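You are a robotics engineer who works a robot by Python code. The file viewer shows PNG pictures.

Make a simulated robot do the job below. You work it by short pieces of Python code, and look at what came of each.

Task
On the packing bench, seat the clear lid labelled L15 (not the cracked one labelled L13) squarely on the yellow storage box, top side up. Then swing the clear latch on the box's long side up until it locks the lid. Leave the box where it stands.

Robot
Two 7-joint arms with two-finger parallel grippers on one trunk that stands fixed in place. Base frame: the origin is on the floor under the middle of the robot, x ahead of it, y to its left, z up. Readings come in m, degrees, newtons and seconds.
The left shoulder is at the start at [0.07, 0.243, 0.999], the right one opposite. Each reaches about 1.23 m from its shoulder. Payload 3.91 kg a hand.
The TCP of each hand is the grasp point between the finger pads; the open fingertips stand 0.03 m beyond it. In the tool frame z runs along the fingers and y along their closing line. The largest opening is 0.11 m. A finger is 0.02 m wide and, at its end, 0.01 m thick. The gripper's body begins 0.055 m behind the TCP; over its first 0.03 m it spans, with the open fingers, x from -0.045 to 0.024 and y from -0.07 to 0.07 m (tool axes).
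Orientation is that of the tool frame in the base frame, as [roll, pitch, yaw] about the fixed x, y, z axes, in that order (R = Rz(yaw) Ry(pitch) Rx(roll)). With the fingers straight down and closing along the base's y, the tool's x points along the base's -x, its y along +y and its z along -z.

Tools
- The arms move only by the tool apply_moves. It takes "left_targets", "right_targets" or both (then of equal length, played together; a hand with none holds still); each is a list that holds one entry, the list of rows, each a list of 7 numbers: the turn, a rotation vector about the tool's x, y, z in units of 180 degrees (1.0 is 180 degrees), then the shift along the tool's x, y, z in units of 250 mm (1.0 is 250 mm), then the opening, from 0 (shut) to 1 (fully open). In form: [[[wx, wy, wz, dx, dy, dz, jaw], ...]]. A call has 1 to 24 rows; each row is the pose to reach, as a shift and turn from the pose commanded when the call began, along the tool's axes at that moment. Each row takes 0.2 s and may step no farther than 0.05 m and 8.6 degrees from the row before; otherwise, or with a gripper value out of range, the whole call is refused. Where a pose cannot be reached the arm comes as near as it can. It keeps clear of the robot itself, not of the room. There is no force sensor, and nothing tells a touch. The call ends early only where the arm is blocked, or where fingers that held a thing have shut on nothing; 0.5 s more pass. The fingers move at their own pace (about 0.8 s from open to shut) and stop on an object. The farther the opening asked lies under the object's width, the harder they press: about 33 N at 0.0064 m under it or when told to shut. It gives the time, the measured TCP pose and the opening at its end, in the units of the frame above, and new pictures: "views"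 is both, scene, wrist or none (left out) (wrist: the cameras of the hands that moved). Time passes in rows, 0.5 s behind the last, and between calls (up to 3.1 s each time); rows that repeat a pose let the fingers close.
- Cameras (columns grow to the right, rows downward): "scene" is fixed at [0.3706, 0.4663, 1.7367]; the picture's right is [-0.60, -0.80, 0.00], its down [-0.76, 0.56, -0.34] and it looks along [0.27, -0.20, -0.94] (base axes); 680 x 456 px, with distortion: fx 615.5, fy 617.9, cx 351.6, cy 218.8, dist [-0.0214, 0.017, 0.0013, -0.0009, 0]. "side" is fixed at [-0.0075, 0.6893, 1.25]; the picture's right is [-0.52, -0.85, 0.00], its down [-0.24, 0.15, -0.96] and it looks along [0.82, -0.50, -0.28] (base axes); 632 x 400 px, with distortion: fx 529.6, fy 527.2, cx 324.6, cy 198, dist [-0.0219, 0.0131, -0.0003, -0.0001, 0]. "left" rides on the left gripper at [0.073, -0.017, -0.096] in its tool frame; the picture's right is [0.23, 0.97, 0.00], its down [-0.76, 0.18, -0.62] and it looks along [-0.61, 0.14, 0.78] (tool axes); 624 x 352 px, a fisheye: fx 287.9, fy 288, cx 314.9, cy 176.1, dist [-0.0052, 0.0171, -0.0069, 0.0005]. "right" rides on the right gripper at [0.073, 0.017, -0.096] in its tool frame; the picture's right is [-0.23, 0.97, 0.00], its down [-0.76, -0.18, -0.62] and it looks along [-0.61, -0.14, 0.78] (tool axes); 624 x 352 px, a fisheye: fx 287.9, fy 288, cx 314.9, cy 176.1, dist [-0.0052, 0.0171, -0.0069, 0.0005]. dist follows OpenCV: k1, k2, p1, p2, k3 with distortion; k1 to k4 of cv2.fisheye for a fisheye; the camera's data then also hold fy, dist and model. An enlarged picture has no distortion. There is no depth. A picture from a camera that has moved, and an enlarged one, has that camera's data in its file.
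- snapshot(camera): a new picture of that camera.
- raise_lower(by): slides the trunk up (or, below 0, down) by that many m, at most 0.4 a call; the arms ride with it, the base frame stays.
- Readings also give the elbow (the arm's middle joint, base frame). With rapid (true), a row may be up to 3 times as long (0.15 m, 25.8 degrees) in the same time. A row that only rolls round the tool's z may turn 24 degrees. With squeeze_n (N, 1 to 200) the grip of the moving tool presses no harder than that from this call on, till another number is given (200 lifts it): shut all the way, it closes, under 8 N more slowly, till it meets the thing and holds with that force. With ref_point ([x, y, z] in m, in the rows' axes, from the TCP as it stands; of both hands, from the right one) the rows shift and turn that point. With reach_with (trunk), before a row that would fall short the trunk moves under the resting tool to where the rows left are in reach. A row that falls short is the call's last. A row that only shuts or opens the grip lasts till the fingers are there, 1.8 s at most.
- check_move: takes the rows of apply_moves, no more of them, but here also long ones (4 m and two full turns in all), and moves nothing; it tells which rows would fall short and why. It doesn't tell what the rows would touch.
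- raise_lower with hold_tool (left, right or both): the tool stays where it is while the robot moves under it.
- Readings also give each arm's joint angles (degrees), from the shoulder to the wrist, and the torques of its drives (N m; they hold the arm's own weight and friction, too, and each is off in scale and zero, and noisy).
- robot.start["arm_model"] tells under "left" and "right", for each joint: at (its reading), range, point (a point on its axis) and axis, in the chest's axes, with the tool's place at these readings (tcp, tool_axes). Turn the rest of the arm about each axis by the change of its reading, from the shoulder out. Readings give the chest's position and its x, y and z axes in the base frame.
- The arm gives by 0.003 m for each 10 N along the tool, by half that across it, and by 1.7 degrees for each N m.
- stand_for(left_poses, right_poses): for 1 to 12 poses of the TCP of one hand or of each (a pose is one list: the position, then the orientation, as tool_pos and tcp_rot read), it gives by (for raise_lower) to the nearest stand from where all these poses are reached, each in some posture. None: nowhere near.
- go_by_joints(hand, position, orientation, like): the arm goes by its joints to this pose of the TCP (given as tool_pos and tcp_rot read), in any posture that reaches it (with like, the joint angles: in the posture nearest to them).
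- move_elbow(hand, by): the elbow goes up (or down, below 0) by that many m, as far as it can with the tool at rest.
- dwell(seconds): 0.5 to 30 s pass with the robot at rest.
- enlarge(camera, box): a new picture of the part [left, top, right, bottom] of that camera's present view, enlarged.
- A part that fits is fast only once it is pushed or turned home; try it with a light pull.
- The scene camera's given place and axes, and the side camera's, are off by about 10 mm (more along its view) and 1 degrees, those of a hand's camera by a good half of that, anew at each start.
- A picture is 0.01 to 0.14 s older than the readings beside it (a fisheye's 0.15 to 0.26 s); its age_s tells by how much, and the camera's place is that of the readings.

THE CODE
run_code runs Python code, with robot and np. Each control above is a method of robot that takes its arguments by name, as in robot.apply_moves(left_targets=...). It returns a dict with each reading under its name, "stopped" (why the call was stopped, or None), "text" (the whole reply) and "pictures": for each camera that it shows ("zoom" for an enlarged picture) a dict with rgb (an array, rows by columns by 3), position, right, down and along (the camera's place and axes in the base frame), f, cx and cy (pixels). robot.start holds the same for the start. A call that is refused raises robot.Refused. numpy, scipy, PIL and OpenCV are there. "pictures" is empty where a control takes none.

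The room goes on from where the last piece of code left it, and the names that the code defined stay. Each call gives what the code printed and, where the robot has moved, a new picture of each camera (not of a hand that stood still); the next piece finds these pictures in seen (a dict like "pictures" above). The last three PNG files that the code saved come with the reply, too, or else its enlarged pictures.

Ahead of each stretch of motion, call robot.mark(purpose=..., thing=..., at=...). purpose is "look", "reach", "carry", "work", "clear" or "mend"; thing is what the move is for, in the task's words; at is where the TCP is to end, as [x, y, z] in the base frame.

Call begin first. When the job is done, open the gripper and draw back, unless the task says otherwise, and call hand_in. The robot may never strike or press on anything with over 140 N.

Request:
begin()

```text
The code runs in /workdir/runs/start0.
time: 0.0
left_tool_pos: [0.6457, 0.5851, 1.1146]
left_tcp_rot: [180.0, -0.1, -180.0]
left_opening: 0.1101
left_joint angles: [120.3, 74.9, -91.4, 99.6, 102.9, -115.6, 27.5]
left_joint torques: [27.26, -19.75, 14.37, -5.27, 0.17, 0.31, -0.32]
left_elbow: [0.2213, 0.7566, 1.089]
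right_tool_pos: [0.6395, 0.0521, 1.1118]
right_tcp_rot: [-180.0, -0.1, 180.0]
right_opening: 0.1101
right_joint angles: [97.8, 20.2, -64.3, 103.8, -75.3, 115.2, -91.5]
right_joint torques: [49.24, 0.21, 21.55, -1.86, 0.14, 0.09, 0.01]
right_elbow: [0.5802, -0.397, 1.0851]
trunk travel left (down, up): [-0.444, 0.496]
chest position: [0.0087, 0.0043, 0.9984]
chest axes: [[1.0, -0.0002, -0.0087], [0.0002, 1.0, -0.0039], [0.0087, 0.0039, 1.0]]
at 0 s; pictures: scene, right, left, side
```

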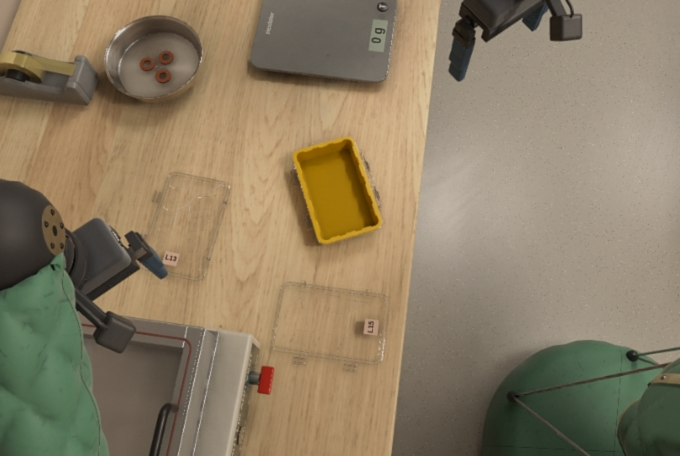

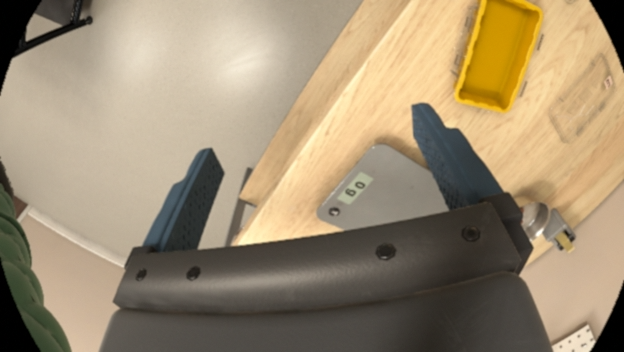

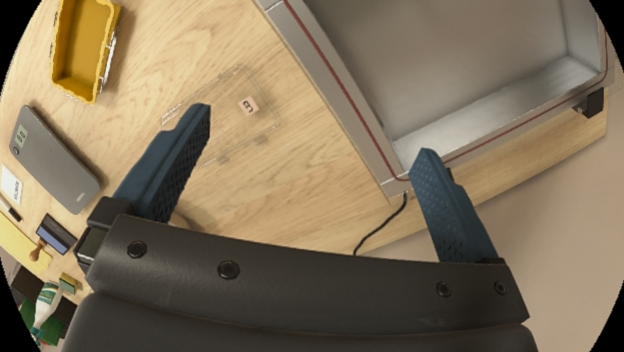

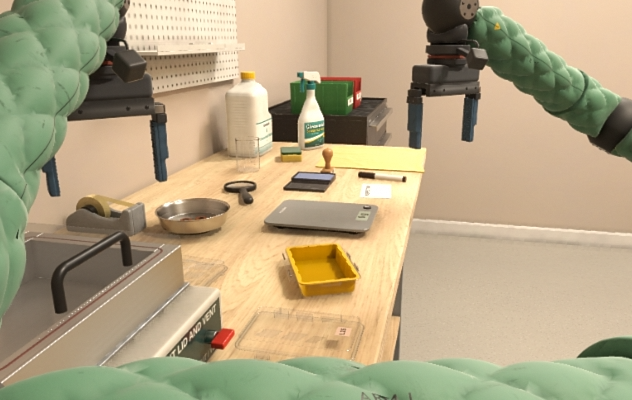

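```python
from PIL import Image
import cv2
print(robot.start.keys())
for k,v in robot.start['pictures'].items():
    print(k,{a:(b if a!='rgb' else b.shape) for a,b in v.items()})
print(robot.start['arm_model'])
Z={}
def zoom(cam,box,name):
    r=robot.enlarge(camera=cam,box=box)
    p=r['pictures']['zoom']; Z[name]=p
    Image.fromarray(p['rgb']).save(name+'.png')
    print(name,{a:(b if a!='rgb' else b.shape) for a,b in p.items()})
    return p
zoom('scene',[270,125,410,255],'sbox')
zoom('scene',[255,265,405,385],'slid')
zoom('side',[265,230,375,305],'dbox')
```

```text
dict_keys(['stopped', 'text', 'time', 'left_tool_pos', 'left_tcp_rot', 'left_opening', 'left_joint angles', 'left_joint torques', 'left_elbow', 'right_tool_pos', 'right_tcp_rot', 'right_opening', 'right_joint angles', 'right_joint torques', 'right_elbow', 'trunk travel left (down, up)', 'chest position', 'chest axes', 'pictures', 'arm_model'])
scene {'position': array([0.3706, 0.4663, 1.7367]), 'right': array([-0.5957, -0.8032,  0.    ]), 'down': array([-0.7566,  0.5612, -0.3355]), 'along': array([ 0.2695, -0.1999, -0.942 ]), 'f': 615.5, 'cx': 351.6, 'cy': 218.8, 'fy': 617.9, 'dist': array([-0.0214,  0.017 ,  0.0013, -0.0009,  0.    ]), 'model': 'radial', 'age_s': 0.023, 'rgb': (456, 680, 3)}
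right {'position': array([0.5671, 0.0702, 1.2088]), 'right': array([ 0.2283,  0.9736, -0.002 ]), 'down': array([ 0.7608, -0.1771,  0.6243]), 'along': array([ 0.6074, -0.1441, -0.7812]), 'f': 287.9, 'cx': 314.9, 'cy': 176.1, 'fy': 288.0, 'dist': array([-0.0052,  0.0171, -0.0069,  0.0005]), 'model': 'fisheye', 'age_s': 0.189, 'rgb': (352, 624, 3)}
left {'position': array([0.5726, 0.5677, 1.2113]), 'right': array([-2.278e-01,  9.737e-01, -9.000e-04]), 'down': array([0.7624, 0.179 , 0.6218]), 'along': array([ 0.6057,  0.1409, -0.7832]), 'f': 287.9, 'cx': 314.9, 'cy': 176.1, 'fy': 288.0, 'dist': array([-0.0052,  0.0171, -0.0069,  0.0005]), 'model': 'fisheye', 'age_s': 0.209, 'rgb': (352, 624, 3)}
side {'position': array([-0.0075,  0.6893,  1.25  ]), 'right': array([-0.5238, -0.8518,  0.    ]), 'down': array([-0.241 ,  0.1482, -0.9591]), 'along': array([ 0.817 , -0.5024, -0.283 ]), 'f': 529.6, 'cx': 324.6, 'cy': 198.0, 'fy': 527.2, 'dist': array([-0.0219,  0.0131, -0.0003, -0.0001,  0.    ]), 'model': 'radial', 'age_s': 0.031, 'rgb': (400, 632, 3)}
{'left': {'at': [120.35, 74.86, -91.44, 99.59, 102.92, -115.64, 27.52], 'range': [[-66.0, 170.0], [-23.0, 147.0], [-147.0, 147.0], [2.0, 144.0], [-164.0, 164.0], [-115.0, 115.0], [-172.0, 172.0]], 'point': [[0.0613, 0.152, 0.0019], [0.0613, 0.2386, 0.0022], [0.0977, 0.3951, 0.0245], [0.2137, 0.7506, 0.0942], [0.3537, 0.7172, 0.1728], [0.6227, 0.5747, 0.3231], [0.6236, 0.5751, 0.2681]], 'axis': [[0.0, -1.0, -0.0039], [-0.5127, -0.0034, 0.8585], [-0.2241, -0.9648, -0.1377], [0.4917, 0.01, -0.8707], [-0.7923, 0.4198, -0.4426], [-0.4619, -0.8868, -0.0142], [-0.0164, -0.0075, 0.9998]], 'slides': [False, False, False, False, False, False, False], 'tcp': [0.6258, 0.5761, 0.1331], 'tool_axes': [[-0.9999, 0.0, -0.0164], [-0.0001, 1.0, 0.0075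], [0.0164, 0.0075, -0.9998]]}, 'right': {'at': [97.81, 20.19, -64.29, 103.78, -75.33, 115.19, -91.48], 'range': [[-66.0, 170.0], [-23.0, 147.0], [-147.0, 147.0], [2.0, 144.0], [-164.0, 164.0], [-115.0, 115.0], [-172.0, 172.0]], 'point': [[0.0613, -0.1598, 0.0007], [0.0613, -0.2464, 0.0003], [0.212, -0.3025, 0.0221], [0.5727, -0.402, 0.0907], [0.611, -0.263, 0.1687], [0.6167, 0.0431, 0.3153], [0.6176, 0.0435, 0.2603]], 'axis': [[0.0, -1.0, -0.0039], [0.1445, 0.0039, -0.9895], [0.9287, -0.3457, 0.1343], [-0.2784, -0.4106, 0.8683], [0.0168, 0.9018, 0.4318], [-0.9995, 0.0265, -0.0163], [0.0165, 0.0065, -0.9998]], 'slides': [False, False, False, False, False, False, False], 'tcp': [0.6198, 0.0444, 0.1253], 'tool_axes': [[-0.9999, 0.0006, -0.0165], [0.0004, 1.0, 0.0065], [0.0165, 0.0065, -0.9998]]}}
sbox {'position': array([0.3706, 0.4663, 1.7367]), 'right': array([-0.5957, -0.8032,  0.    ]), 'down': array([-0.7566,  0.5612, -0.3355]), 'along': array([ 0.2695, -0.1999, -0.942 ]), 'f': 2162.4, 'cx': 380.6, 'cy': 328.8, 'age_s': 0.023, 'rgb': (455, 680, 3)}
slid {'position': array([0.3706, 0.4663, 1.7367]), 'right': array([-0.5957, -0.8032,  0.    ]), 'down': array([-0.7566,  0.5612, -0.3355]), 'along': array([ 0.2695, -0.1999, -0.942 ]), 'f': 2342.4, 'cx': 421.9, 'cy': -175.2, 'age_s': 0.023, 'rgb': (455, 680, 3)}
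dbox {'position': array([-0.0075,  0.6893,  1.25  ]), 'right': array([-0.5238, -0.8518,  0.    ]), 'down': array([-0.241 ,  0.1482, -0.9591]), 'along': array([ 0.817 , -0.5024, -0.283 ]), 'f': 2778.9, 'cx': 339.9, 'cy': -169.0, 'age_s': 0.031, 'rgb': (396, 632, 3)}
at 0 s; pictures: sbox.png, slid.png, dbox.png
```

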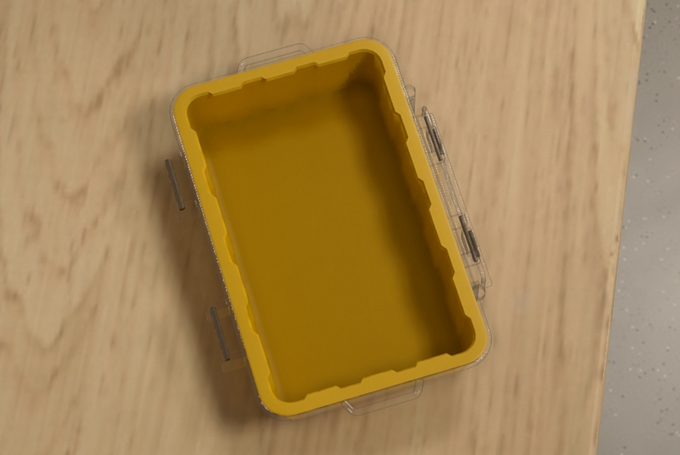

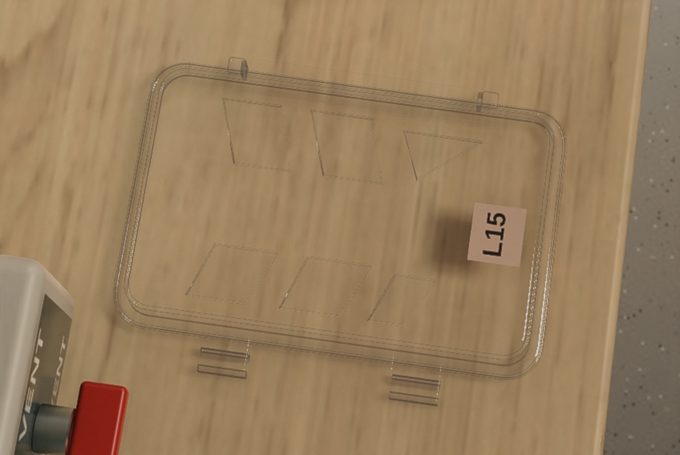

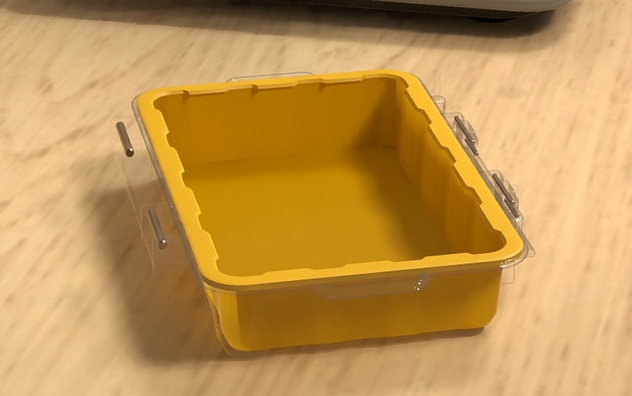

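```python
zoom('scene',[345,145,400,220],'slatch')
zoom('side',[225,295,375,370],'dlid')
zoom('side',[325,240,375,285],'dlatch')
```

```text
slatch {'position': array([0.3706, 0.4663, 1.7367]), 'right': array([-0.5957, -0.8032,  0.    ]), 'down': array([-0.7566,  0.5612, -0.3355]), 'along': array([ 0.2695, -0.1999, -0.942 ]), 'f': 3748.8, 'cx': 212.4, 'cy': 448.2, 'age_s': 0.023, 'rgb': (455, 680, 3)}
dlid {'position': array([-0.0075,  0.6893,  1.25  ]), 'right': array([-0.5238, -0.8518,  0.    ]), 'down': array([-0.241 ,  0.1482, -0.9591]), 'along': array([ 0.817 , -0.5024, -0.283 ]), 'f': 2224.8, 'cx': 419.5, 'cy': -371.2, 'age_s': 0.031, 'rgb': (396, 632, 3)}
dlatch {'position': array([-0.0075,  0.6893,  1.25  ]), 'right': array([-0.5238, -0.8518,  0.    ]), 'down': array([-0.241 ,  0.1482, -0.9591]), 'along': array([ 0.817 , -0.5024, -0.283 ]), 'f': 4624.7, 'cx': 93.7, 'cy': -368.3, 'age_s': 0.031, 'rgb': (396, 632, 3)}
at 0 s; pictures: slatch.png, dlid.png, dlatch.png
```

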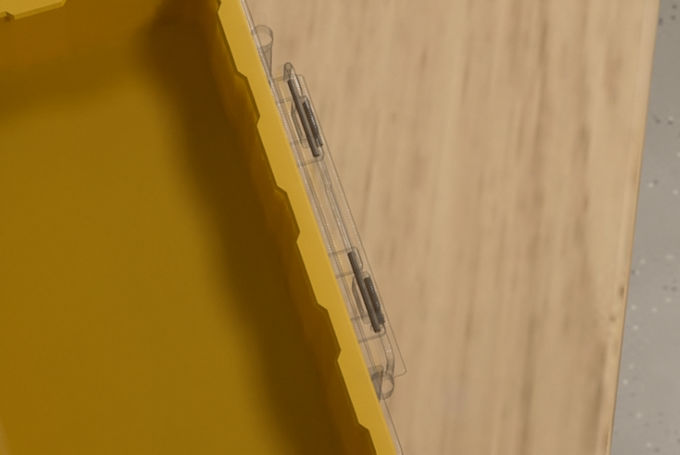

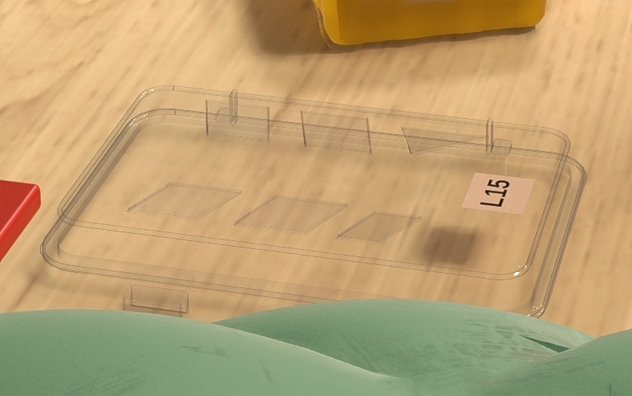

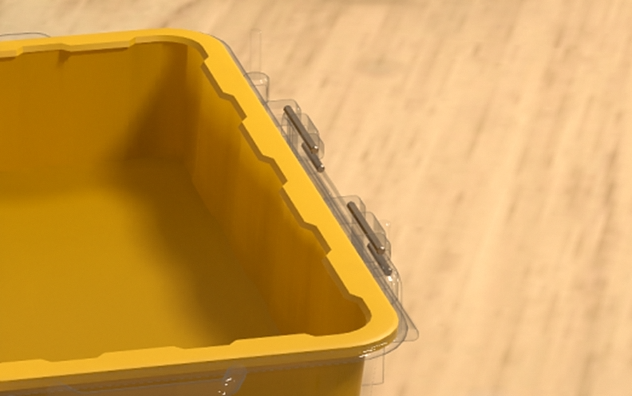

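```python
zoom('right',[440,0,560,120],'rbox')
zoom('left',[30,0,150,115],'lbox')
zoom('left',[150,50,300,180],'llid13')
```

```text
rbox {'position': array([0.5671, 0.0702, 1.2088]), 'right': array([ 0.2283,  0.9736, -0.002 ]), 'down': array([ 0.7608, -0.1771,  0.6243]), 'along': array([ 0.6074, -0.1441, -0.7812]), 'f': 680.0, 'cx': -320.4, 'cy': 722.6, 'age_s': 0.189, 'rgb': (624, 624, 3)}
lbox {'position': array([0.5726, 0.5677, 1.2113]), 'right': array([-2.278e-01,  9.737e-01, -9.000e-04]), 'down': array([0.7624, 0.179 , 0.6218]), 'along': array([ 0.6057,  0.1409, -0.7832]), 'f': 328.2, 'cx': 703.6, 'cy': 703.6, 'age_s': 0.209, 'rgb': (624, 624, 3)}
llid13 {'position': array([0.5726, 0.5677, 1.2113]), 'right': array([-2.278e-01,  9.737e-01, -9.000e-04]), 'down': array([0.7624, 0.179 , 0.6218]), 'along': array([ 0.6057,  0.1409, -0.7832]), 'f': 967.3, 'cx': 673.9, 'cy': 562.3, 'age_s': 0.209, 'rgb': (624, 624, 3)}
at 0 s; pictures: rbox.png, lbox.png, llid13.png
```

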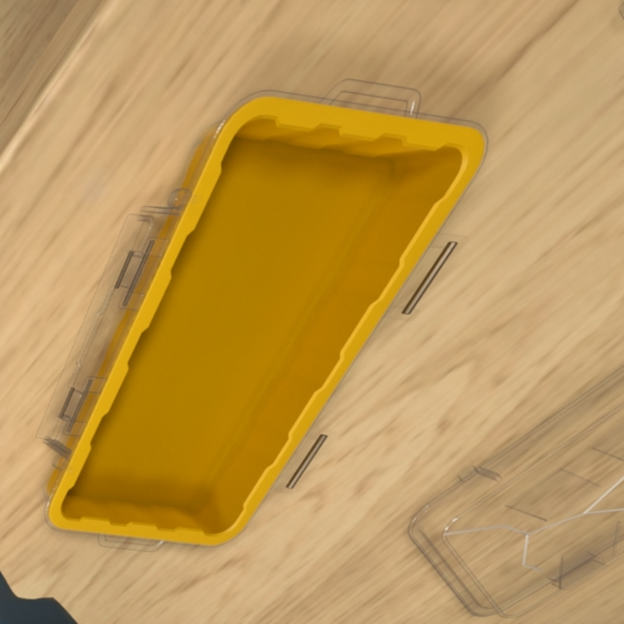

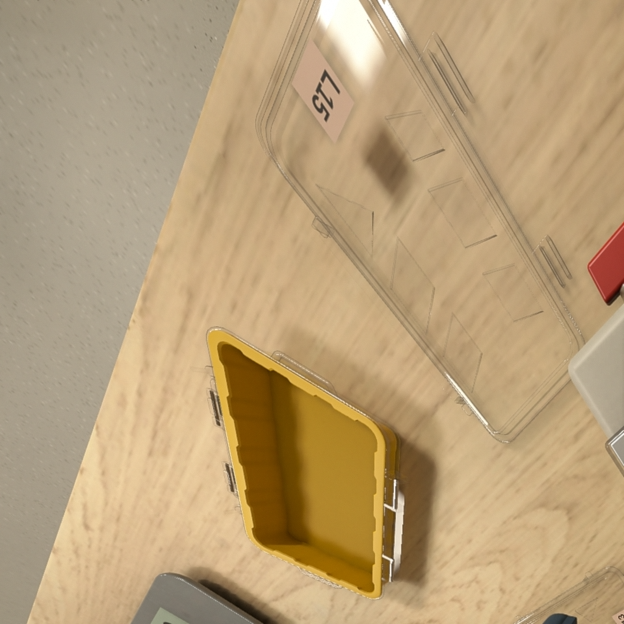

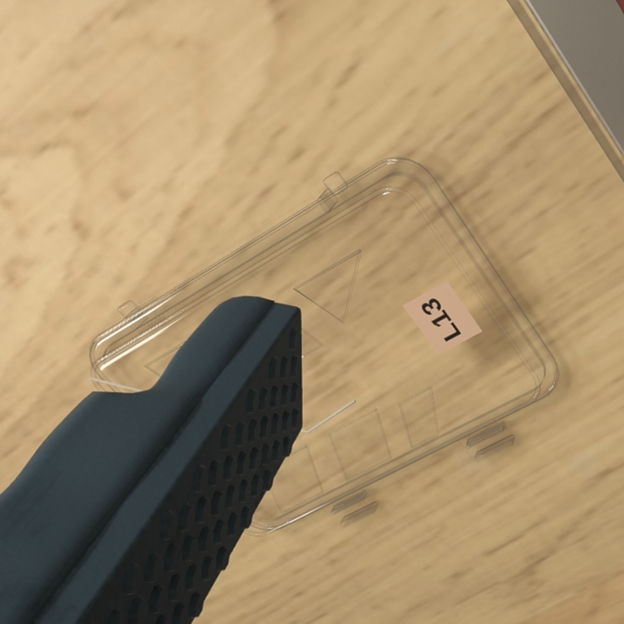

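```python
def ray(p,u,v):
    f=p['f']; fy=p.get('fy',f)
    if p.get('model')=='fisheye':
        K=np.array([[f,0,p['cx']],[0,fy,p['cy']],[0,0,1]])
        x,y=cv2.fisheye.undistortPoints(np.array([[[u,v]]],float),K,np.array(p['dist'],float)).ravel()
    elif p.get('model')=='radial':
        K=np.array([[f,0,p['cx']],[0,fy,p['cy']],[0,0,1]])
        x,y=cv2.undistortPoints(np.array([[[u,v]]],float),K,np.array(p['dist'],float)).ravel()
    else:
        x,y=(u-p['cx'])/f,(v-p['cy'])/fy
    d=x*np.array(p['right'])+y*np.array(p['down'])+np.array(p['along'])
    return np.array(p['position']),d/np.linalg.norm(d)
def proj(p,X):
    X=np.atleast_2d(X)-p['position']
    c=np.stack([X@p['right'],X@p['down'],X@p['along']],1)
    f=p['f']; fy=p.get('fy',f)
    K=np.array([[f,0,p['cx']],[0,fy,p['cy']],[0,0,1]])
    if p.get('model')=='fisheye':
        return cv2.fisheye.projectPoints(c[None],np.zeros(3),np.zeros(3),K,np.array(p['dist'],float))[0].reshape(-1,2)
    if p.get('model')=='radial':
        return cv2.projectPoints(c,np.zeros(3),np.zeros(3),K,np.array(p['dist'],float))[0].reshape(-1,2)
    return np.stack([f*c[:,0]/c[:,2]+p['cx'],fy*c[:,1]/c[:,2]+p['cy']],1)
def tri(obs):
    A=np.zeros((3,3));b=np.zeros(3);R=[]
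    for p,u,v in obs:
        o,d=ray(p,u,v);M=np.eye(3)-np.outer(d,d);A+=M;b+=M@o;R.append((o,M))
    X=np.linalg.solve(A,b)
    return X,[round(float(np.linalg.norm(M@(X-o)))*1000,1) for o,M in R]
def onz(p,u,v,z):
    o,d=ray(p,u,v);return o+d*(z-o[2])/d[2]
np.set_printoptions(precision=4,suppress=True)
S,D,Rr,L=Z['sbox'],Z['dbox'],Z['rbox'],Z['lbox']
for s,d,r in [((168,160),(120,123),(290,487)),((182,209),(130,155),(323,436)),((213,308),(152,210),(407,313)),((228,360),(163,247),(452,243))]:
    print(tri([(S,*s),(D,*d),(Rr,*r)]), tri([(S,*s),(D,*d)]), tri([(S,*s),(Rr,*r)]))
print('label')
for s,d,l in [((473,202),(475,173),(334,141)),((527,208),(534,178),(292,81)),((521,266),(523,214),(312,40)),((467,260),(461,208),(354,103))]:
    print(tri([(Z['slid'],*s),(Z['dlid'],*d),(L,*l)]),tri([(Z['slid'],*s),(Z['dlid'],*d)]))
```

```text
(array([0.7301, 0.3146, 0.9052]), [7.6, 5.0, 5.4]) (array([0.7193, 0.3206, 0.9146]), [2.5, 2.5]) (array([0.7309, 0.3145, 0.8988]), [5.7, 5.7])
(array([0.7093, 0.3223, 0.9036]), [8.0, 4.7, 5.7]) (array([0.6983, 0.3281, 0.913 ]), [2.4, 2.4]) (array([0.7101, 0.3225, 0.8972]), [6.1, 6.1])
(array([0.6656, 0.3375, 0.9048]), [8.5, 5.1, 6.0]) (array([0.6545, 0.3434, 0.915 ]), [2.6, 2.6]) (array([0.6661, 0.3381, 0.8973]), [6.3, 6.3])
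(array([0.6444, 0.3454, 0.9031]), [8.8, 5.0, 6.3]) (array([0.6332, 0.3512, 0.9136]), [2.6, 2.6]) (array([0.6447, 0.3463, 0.8956]), [6.7, 6.7])
label
(array([0.4919, 0.359 , 0.901 ]), [8.2, 3.1, 6.8]) (array([0.4845, 0.3633, 0.907 ]), [3.4, 3.4])
(array([0.4789, 0.3456, 0.9012]), [8.5, 3.7, 6.4]) (array([0.4718, 0.3499, 0.9076]), [4.1, 4.1])
(array([0.4646, 0.3593, 0.9002]), [9.3, 3.9, 7.1]) (array([0.4567, 0.3641, 0.9078]), [4.1, 4.1])
(array([0.4775, 0.3729, 0.9004]), [9.0, 3.5, 7.4]) (array([0.4695, 0.3777, 0.9075]), [3.6, 3.6])
at 0 s; pictures: none, as the robot has not moved
```

```python
def zavg(cam,box,name,n=4,up=1.5,clahe=True,show=True):
    ims=[]
    for i in range(n):
        p=robot.enlarge(camera=cam,box=box)['pictures']['zoom']; ims.append(p['rgb'].astype(np.float32))
    im=np.mean(ims,0)
    p=dict(p)
    if up!=1:
        im=cv2.resize(im,None,fx=up,fy=up,interpolation=cv2.INTER_CUBIC)
        p['f']*=up; p['cx']=(p['cx']+0.5)*up-0.5; p['cy']=(p['cy']+0.5)*up-0.5
    p['raw']=np.clip(im,0,255).astype(np.uint8)
    if clahe:
        bl=cv2.GaussianBlur(im,(0,0),4*up)
        im=im+1.8*(im-bl)
    p['rgb']=np.clip(im,0,255).astype(np.uint8); p['cam']=cam
    Z[name]=p
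    if show: Image.fromarray(p['rgb']).save(name+'.png')
    print(name,p['f'],p['cx'],p['cy'],p['rgb'].shape)
    return p
zavg('right',[448,5,488,85],'rlatch')
zavg('side',[325,238,385,295],'dlatch2')
zavg('scene',[350,145,395,215],'slatch2')
```

```text
rlatch 2153.25 -948.9499999999999 1698.8500000000001 (936, 936, 3)
dlatch2 5479.200000000001 159.25 -415.54999999999995 (594, 948, 3)
slatch2 6024.299999999999 305.20000000000005 720.55 (682, 1020, 3)
at 0 s; pictures: rlatch.png, dlatch2.png, slatch2.png
```

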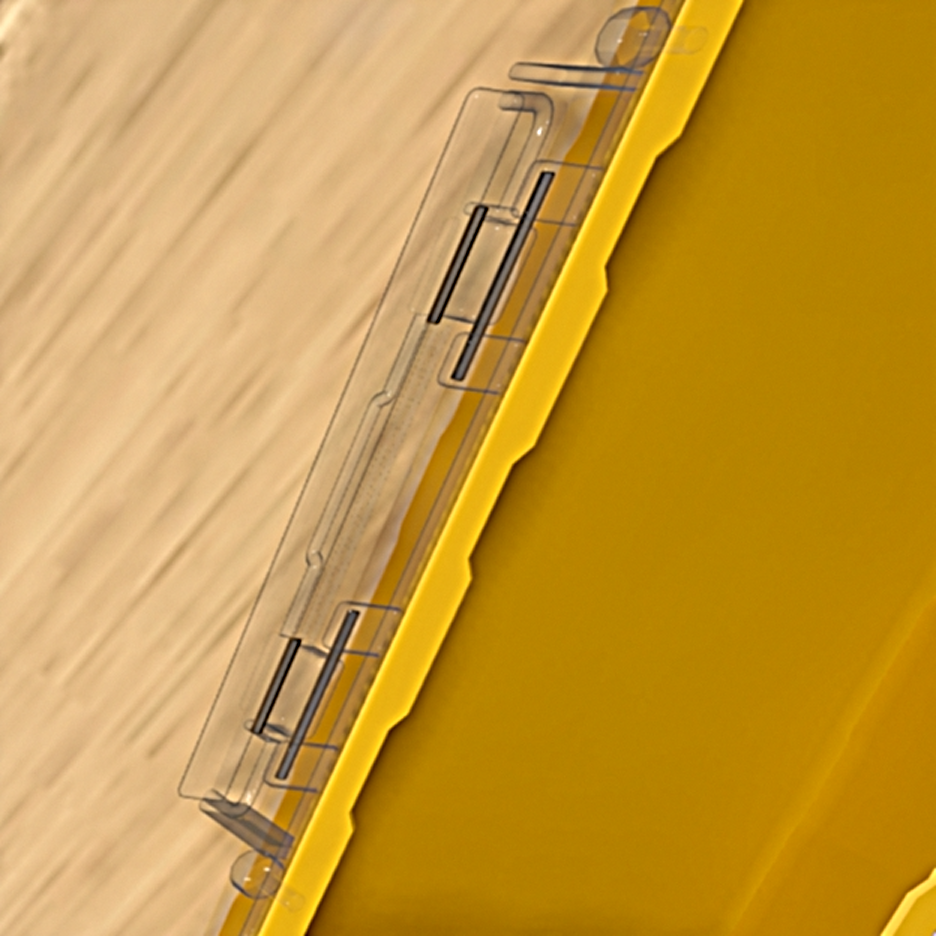

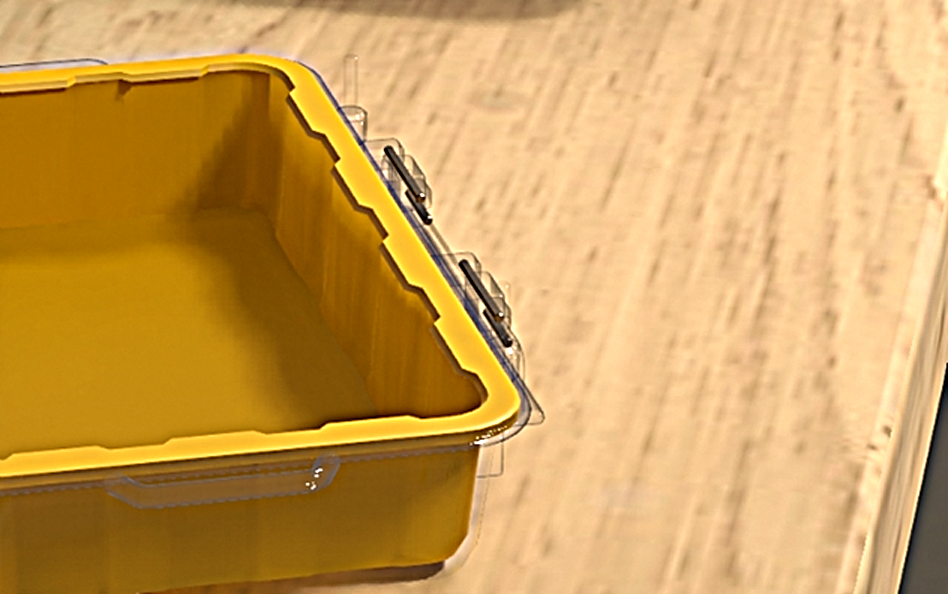

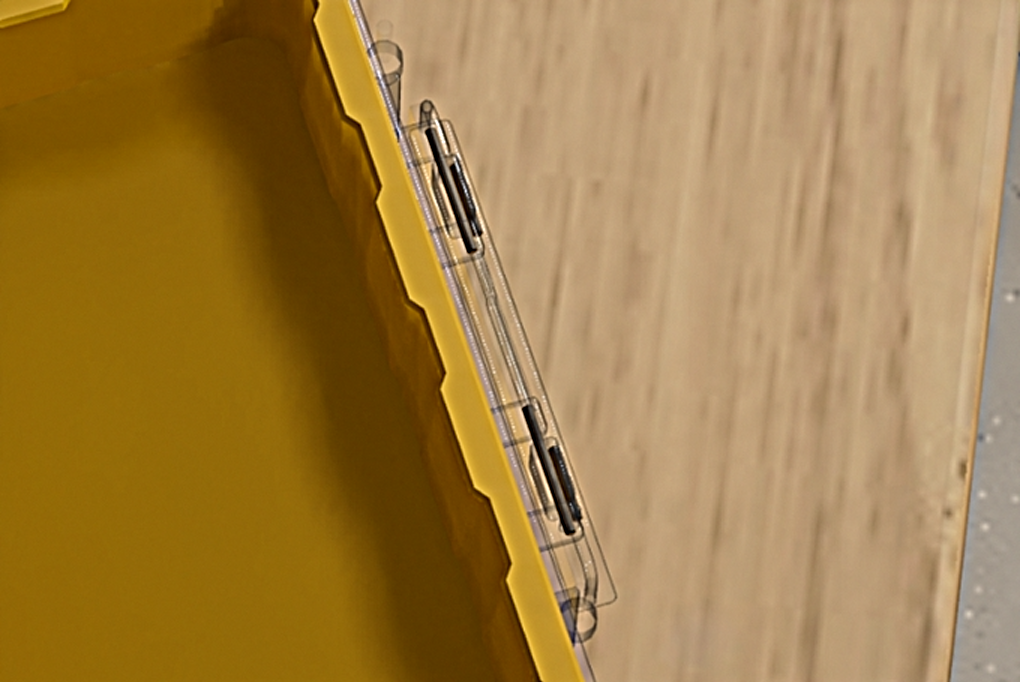

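```python
zavg('side',[395,80,495,160],'d_rf',n=2,clahe=False)
zavg('side',[30,95,185,205],'d_lf',n=2,clahe=False)
zavg('scene',[435,0,590,90],'s_rf',n=2,clahe=False)
```

```text
d_rf 3897.6000000000004 -414.04999999999995 874.75 (594, 948, 3)
d_lf 2827.6499999999996 1638.3999999999999 555.55 (594, 948, 3)
s_rf 4014.1499999999996 -545.45 1477.0 (682, 1020, 3)
at 0 s; pictures: d_rf.png, d_lf.png, s_rf.png
```

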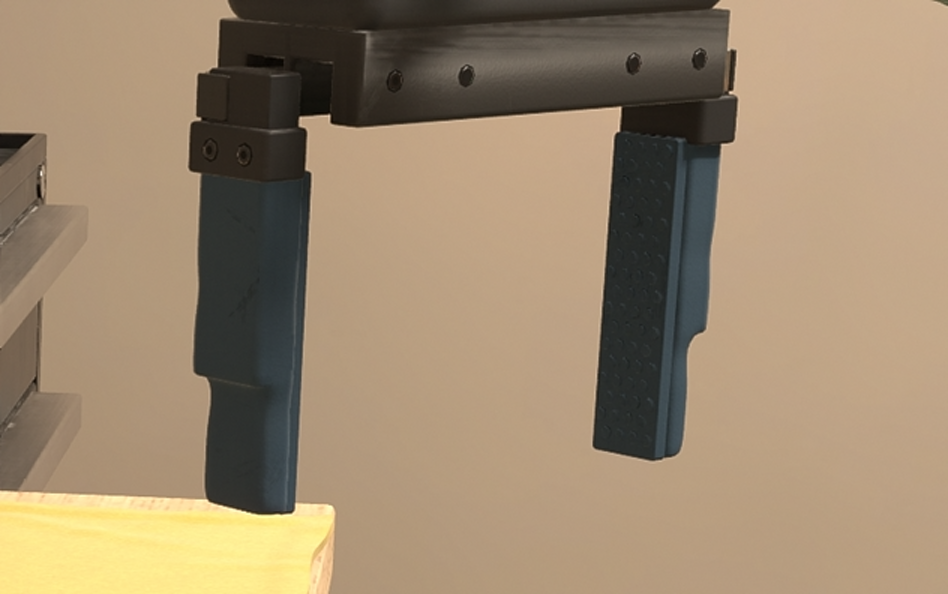

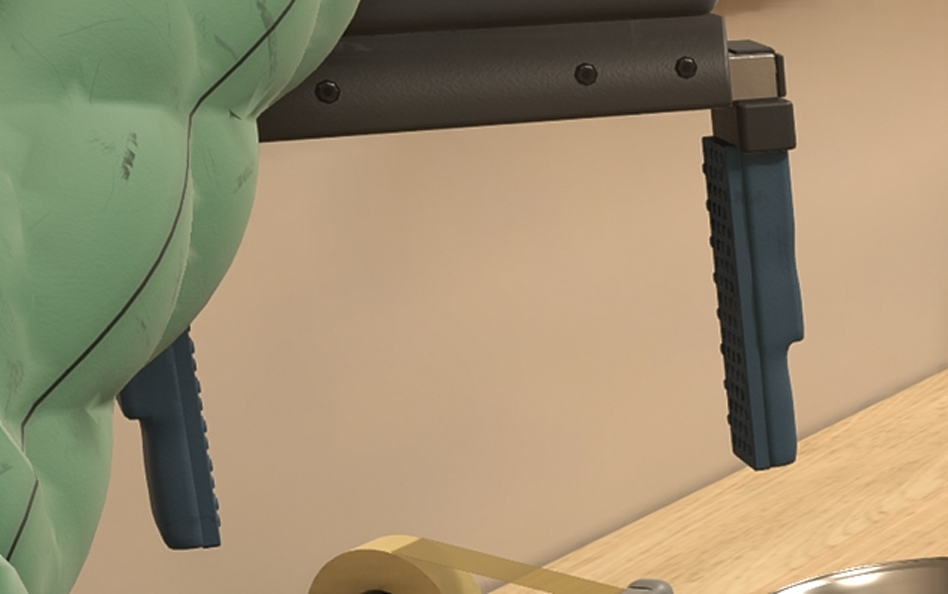

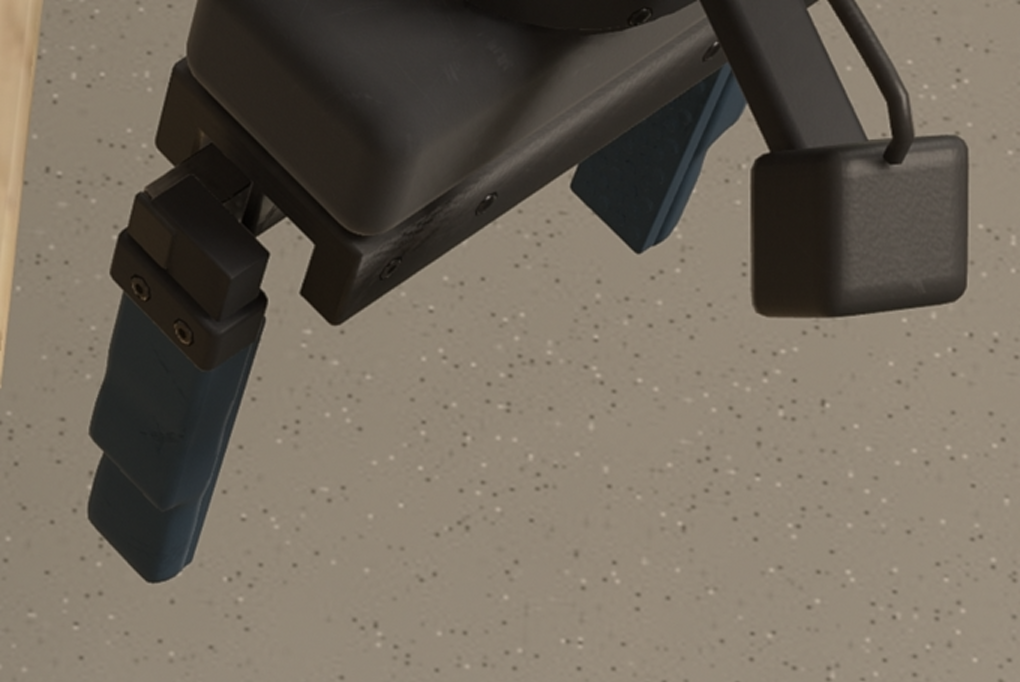

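```python
zavg('scene',[100,215,190,290],'s_lf',n=2,clahe=False)
zavg('left',[130,85,240,195],'l_f1',n=2,clahe=False,up=1)
zavg('left',[385,135,485,235],'l_f2',n=2,clahe=False,up=1)
```

```text
s_lf 5616.9 2398.3 36.25 (682, 1020, 3)
l_f1 1217.7 948.6 499.0 (624, 624, 3)
l_f2 1439.9 -357.9 259.7 (624, 624, 3)
at 0 s; pictures: s_lf.png, l_f1.png, l_f2.png
```

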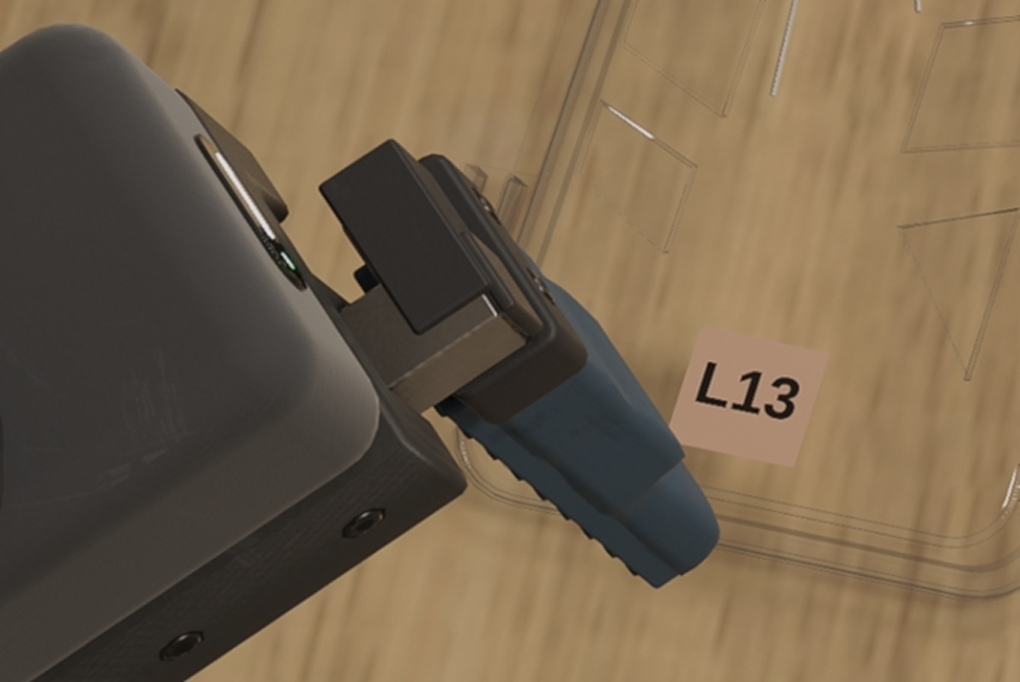

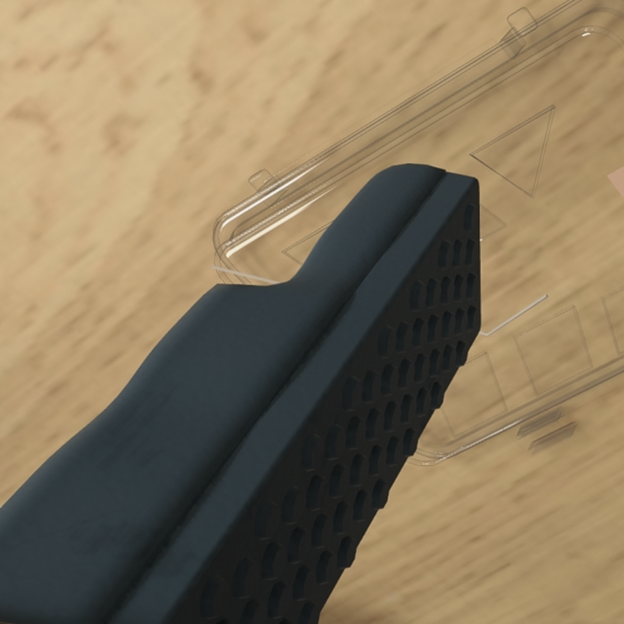

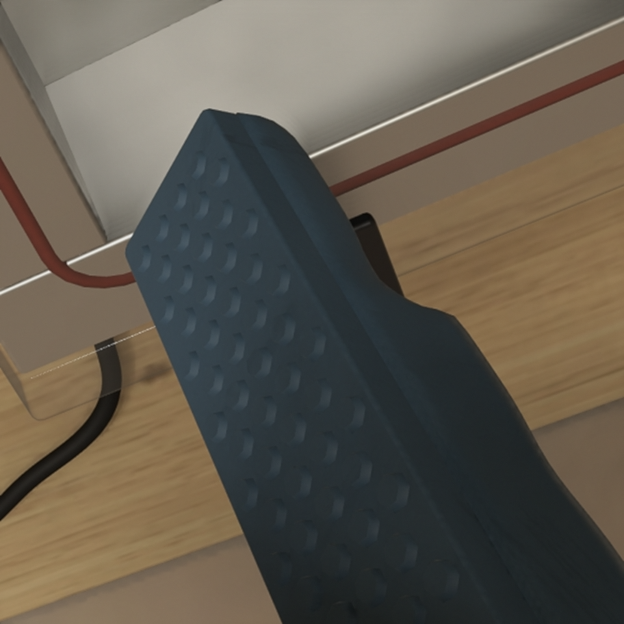

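```python
zavg('right',[150,135,250,235],'r_f1',n=2,clahe=False,up=1)
zavg('right',[390,85,500,195],'r_f2',n=2,clahe=False,up=1)
zavg('scene',[262,270,398,380],'slid2',n=4,up=2)
```

```text
r_f1 1465.6 960.4 259.1 (624, 624, 3)
r_f2 1215.6 -324.9 498.6 (624, 624, 3)
slid2 5114.0 859.5 -423.3 (910, 1360, 3)
at 0 s; pictures: r_f1.png, r_f2.png, slid2.png
```

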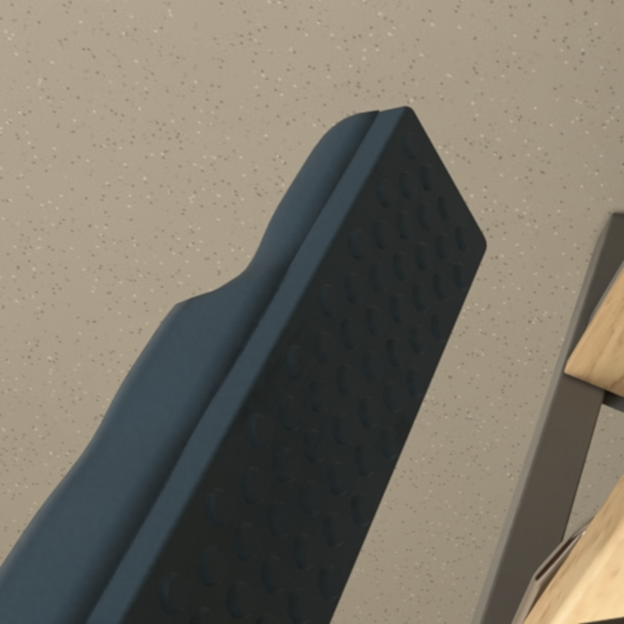

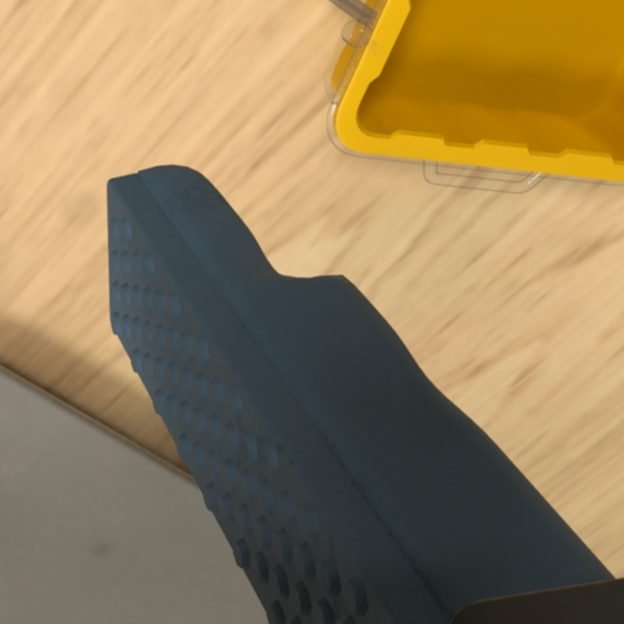

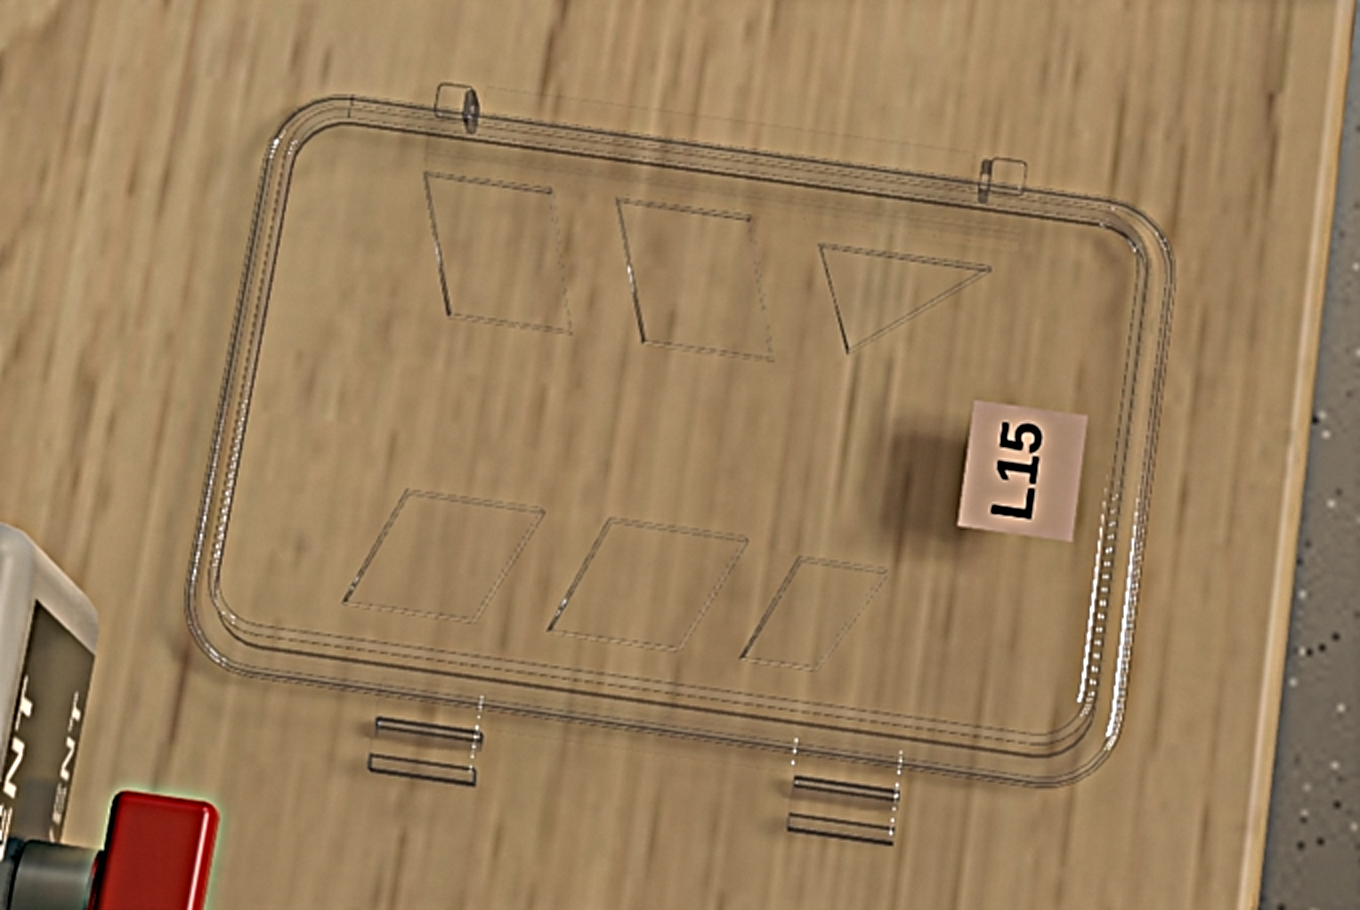

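```python
from scipy.spatial.transform import Rotation as Ro
from scipy.optimize import least_squares
for n,c in dict(sbox='scene',slid='scene',slatch='scene',dbox='side',dlid='side',dlatch='side',rbox='right',lbox='left',llid13='left').items(): Z[n]['cam']=c
for c,p in robot.start['pictures'].items():
    Z[c+'0']=dict(p,cam=c)
def pose(r,h): return np.array(r[h+'_tool_pos']),Ro.from_euler('xyz',r[h+'_tcp_rot'],degrees=True).as_matrix()
PL0=pose(robot.start,'left');PR0=pose(robot.start,'right')
CAMS=['scene','side','left','right']
CAL={c:np.zeros(6) for c in CAMS}
def cor(p,cal=None):
    k=(cal or CAL)[p['cam']]
    B=np.stack([p['right'],p['down'],p['along']],1)
    B2=B@Ro.from_rotvec(k[3:]).as_matrix()
    q=dict(p);q['position']=p['position']+B@k[:3];q['right'],q['down'],q['along']=B2.T
    return q
def tip(P,sx,sy,op=0.11): return P[0]+P[1]@np.array([0.01*sx,op/2*sy,0.03])
KN=[('l_f1',479,178,tip(PL0,1,-1)),('l_f1',481,331,tip(PL0,-1,-1)),('l_f2',205,108,tip(PL0,1,1)),('l_f2',125,250,tip(PL0,-1,1)),
('r_f1',410,105,tip(PR0,1,-1)),('r_f1',488,245,tip(PR0,-1,-1)),('r_f2',107,180,tip(PR0,1,1)),('r_f2',111,330,tip(PR0,-1,1)),
('d_rf',295,513,tip(PR0,1,1)),('d_rf',592,448,tip(PR0,-1,-1)),('d_rf',656,461,tip(PR0,1,-1)),
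('d_lf',733,452,tip(PL0,-1,-1)),('d_lf',755,470,tip(PL0,1,-1)),('d_lf',220,546,tip(PL0,1,1)),
('s_rf',570,185,tip(PR0,-1,-1)),('s_rf',638,254,tip(PR0,1,-1)),('s_rf',192,562,tip(PR0,1,1)),('s_lf',657,589,tip(PL0,1,-1))]
PT={'hA1':[('sbox',168,160),('dbox',120,123),('rbox',290,487)],'hA2':[('sbox',182,209),('dbox',130,155),('rbox',323,436)],
'hB1':[('sbox',213,308),('dbox',152,210),('rbox',407,313)],'hB2':[('sbox',228,360),('dbox',163,247),('rbox',452,243)],
'lab1':[('slid2',974,401),('dlid',475,173),('lbox',334,141)],'lab2':[('slid2',1087,416),('dlid',534,178),('lbox',292,81)],
'lab3':[('slid2',1073,541),('dlid',523,214),('lbox',312,40)],'lab4':[('slid2',958,526),('dlid',461,208),('lbox',354,103)],
'pA1':[('slatch2',430,129),('dlatch2',388,149),('rlatch',281,777)],'pA2':[('slatch2',472,251),('dlatch2',421,196),('rlatch',354,612)],
'pB1':[('slatch2',527,406),('dlatch2',463,263),('rlatch',457,379)],'pB2':[('slatch2',570,533),('dlatch2',500,317),('rlatch',548,173)],
'qA2':[('slatch2',478,235),('dlatch2',429,221),('rlatch',296,640)],'qB2':[('slatch2',578,520),('dlatch2',508,344),('rlatch',482,207)],
'l13a':[('s_lf',829,353),('llid13',403,305)],'l13b':[('s_lf',794,466),('llid13',444,282)],'l13c':[('s_lf',703,329),('llid13',442,353)],
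'tri1':[('slid2',820,245),('dlid',402,128),('lbox',373,254)],'tri3':[('slid2',849,353),('dlid',412,154),('lbox',373,211)],'tri2':[('slid2',992,268),('lbox',316,184)],
}
PLANE=[]  # list of [(name,u,v),...] lying on bench
def ba(verbose=True):
    global CAL,ZT,X3
    names=list(PT)
    def unpack(x): return {c:x[6*i:6*i+6] for i,c in enumerate(CAMS)},x[24]
    pre={}
    def nrm(n,u,v):
        if (n,u,v) not in pre:
            p=Z[n];o,d=ray(p,u,v);pre[(n,u,v)]=np.stack([p['right'],p['down'],p['along']])@d
        return pre[(n,u,v)]
    def res(x,out=None):
        cal,zt=unpack(x);C={}
        def ry(n,u,v):
            if n not in C:
                q=cor(Z[n],cal);C[n]=(q['position'],np.stack([q['right'],q['down'],q['along']],1))
            d=C[n][1]@nrm(n,u,v)
            return C[n][0],d/np.linalg.norm(d)
        r=[]
        for c in CAMS:
            s=1 if c in('scene','side') else 0.55
            r+=list(cal[c][:3]/(np.array([.006,.006,.01])*s))+list(cal[c][3:]/(np.radians(.6)*s))
        for n,u,v,X in KN:
            o,d=ry(n,u,v);e=np.cross(X-o,d);r+=list(e/0.0007)
            if out is not None: out.append((n,round(np.linalg.norm(e)*1000,2)))
        for k in names:
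            R=[ry(*o) for o in PT[k]];A=sum(np.eye(3)-np.outer(d,d) for o,d in R);b=sum((np.eye(3)-np.outer(d,d))@o for o,d in R)
            X=np.linalg.solve(A,b);es=[np.cross(X-o,d) for o,d in R]
            for e in es:r+=list(e/0.0005)
            if out is not None: out.append((k,X,[round(np.linalg.norm(e)*1000,2) for e in es]));X3[k]=X
        for ob in PLANE:
            R=[ry(*o) for o in ob];A=sum(np.eye(3)-np.outer(d,d) for o,d in R);b=sum((np.eye(3)-np.outer(d,d))@o for o,d in R)
            xy=np.linalg.solve(A[:2,:2],b[:2]-A[:2,2]*zt);X=np.r_[xy,zt]
            for o,d in R:r+=list(np.cross(X-o,d)/0.0008)
        r.append((zt-0.875)/0.05)
        return np.array(r)
    x0=np.r_[np.concatenate([CAL[c] for c in CAMS]),0.875]
    s=least_squares(res,x0,loss='soft_l1',f_scale=2.,x_scale=0.001)
    CAL,ZT=unpack(s.x);out=[];X3={};res(s.x,out)
    for c in CAMS: print(c,CAL[c][:3]*1000,np.degrees(CAL[c][3:]))
    print('ZT',ZT,'cost',s.cost)
    if verbose:
        for o in out: print(*o)
ba()
```

```text
scene [-3.6725 -6.7111 16.8642] [ 0.1716 -0.0618  0.465 ]
side [-0.0768 -1.6106 -0.8548] [-0.1764  0.2679  0.2844]
left [-0.4455 -2.52    1.5295] [-0.1105 -0.1319  0.3059]
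right [ 1.3173 -2.1993 -6.2465] [ 0.0297 -0.0077  0.1681]
ZT 0.875 cost 18.7583763724573
l_f1 0.48
l_f1 0.09
l_f2 0.45
l_f2 0.66
r_f1 0.32
r_f1 0.38
r_f2 0.06
r_f2 0.3
d_rf 1.24
d_rf 0.28
d_rf 0.55
d_lf 0.92
d_lf 0.67
d_lf 1.39
s_rf 0.74
s_rf 0.56
s_rf 1.21
s_lf 0.82
hA1 [0.7299 0.3139 0.9084] [np.float64(0.27), np.float64(0.18), np.float64(0.29)]
hA2 [0.7093 0.3216 0.9069] [np.float64(0.12), np.float64(0.29), np.float64(0.28)]
hB1 [0.6659 0.3368 0.9082] [np.float64(0.13), np.float64(0.09), np.float64(0.1)]
hB2 [0.6449 0.3446 0.9067] [np.float64(0.13), np.float64(0.19), np.float64(0.24)]
lab1 [0.4966 0.3566 0.898 ] [np.float64(0.13), np.float64(0.23), np.float64(0.29)]
lab2 [0.4836 0.3438 0.8985] [np.float64(0.25), np.float64(0.07), np.float64(0.28)]
lab3 [0.4696 0.3576 0.8976] [np.float64(0.37), np.float64(0.22), np.float64(0.34)]
lab4 [0.4825 0.3707 0.8976] [np.float64(0.32), np.float64(0.22), np.float64(0.46)]
pA1 [0.6831 0.2161 0.905 ] [np.float64(0.03), np.float64(0.1), np.float64(0.12)]
pA2 [0.6636 0.223  0.9051] [np.float64(0.23), np.float64(0.18), np.float64(0.2)]
pB1 [0.639  0.2319 0.9047] [np.float64(0.04), np.float64(0.13), np.float64(0.12)]
pB2 [0.6194 0.2389 0.9046] [np.float64(0.23), np.float64(0.16), np.float64(0.16)]
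qA2 [0.6674 0.2189 0.8985] [np.float64(0.16), np.float64(0.11), np.float64(0.15)]
qB2 [0.6222 0.2351 0.8982] [np.float64(0.13), np.float64(0.07), np.float64(0.09)]
l13a [0.7233 0.5087 0.9014] [np.float64(0.21), np.float64(0.21)]
l13b [0.7098 0.522  0.9059] [np.float64(0.11), np.float64(0.11)]
l13c [0.7397 0.5223 0.8983] [np.float64(0.1), np.float64(0.1)]
tri1 [0.5318 0.3614 0.8979] [np.float64(0.55), np.float64(0.1), np.float64(0.58)]
tri3 [0.5152 0.368  0.8987] [np.float64(0.21), np.float64(0.16), np.float64(0.17)]
tri2 [0.5125 0.3409 0.8976] [np.float64(0.12), np.float64(0.12)]
at 0 s; pictures: none, as the robot has not moved
```

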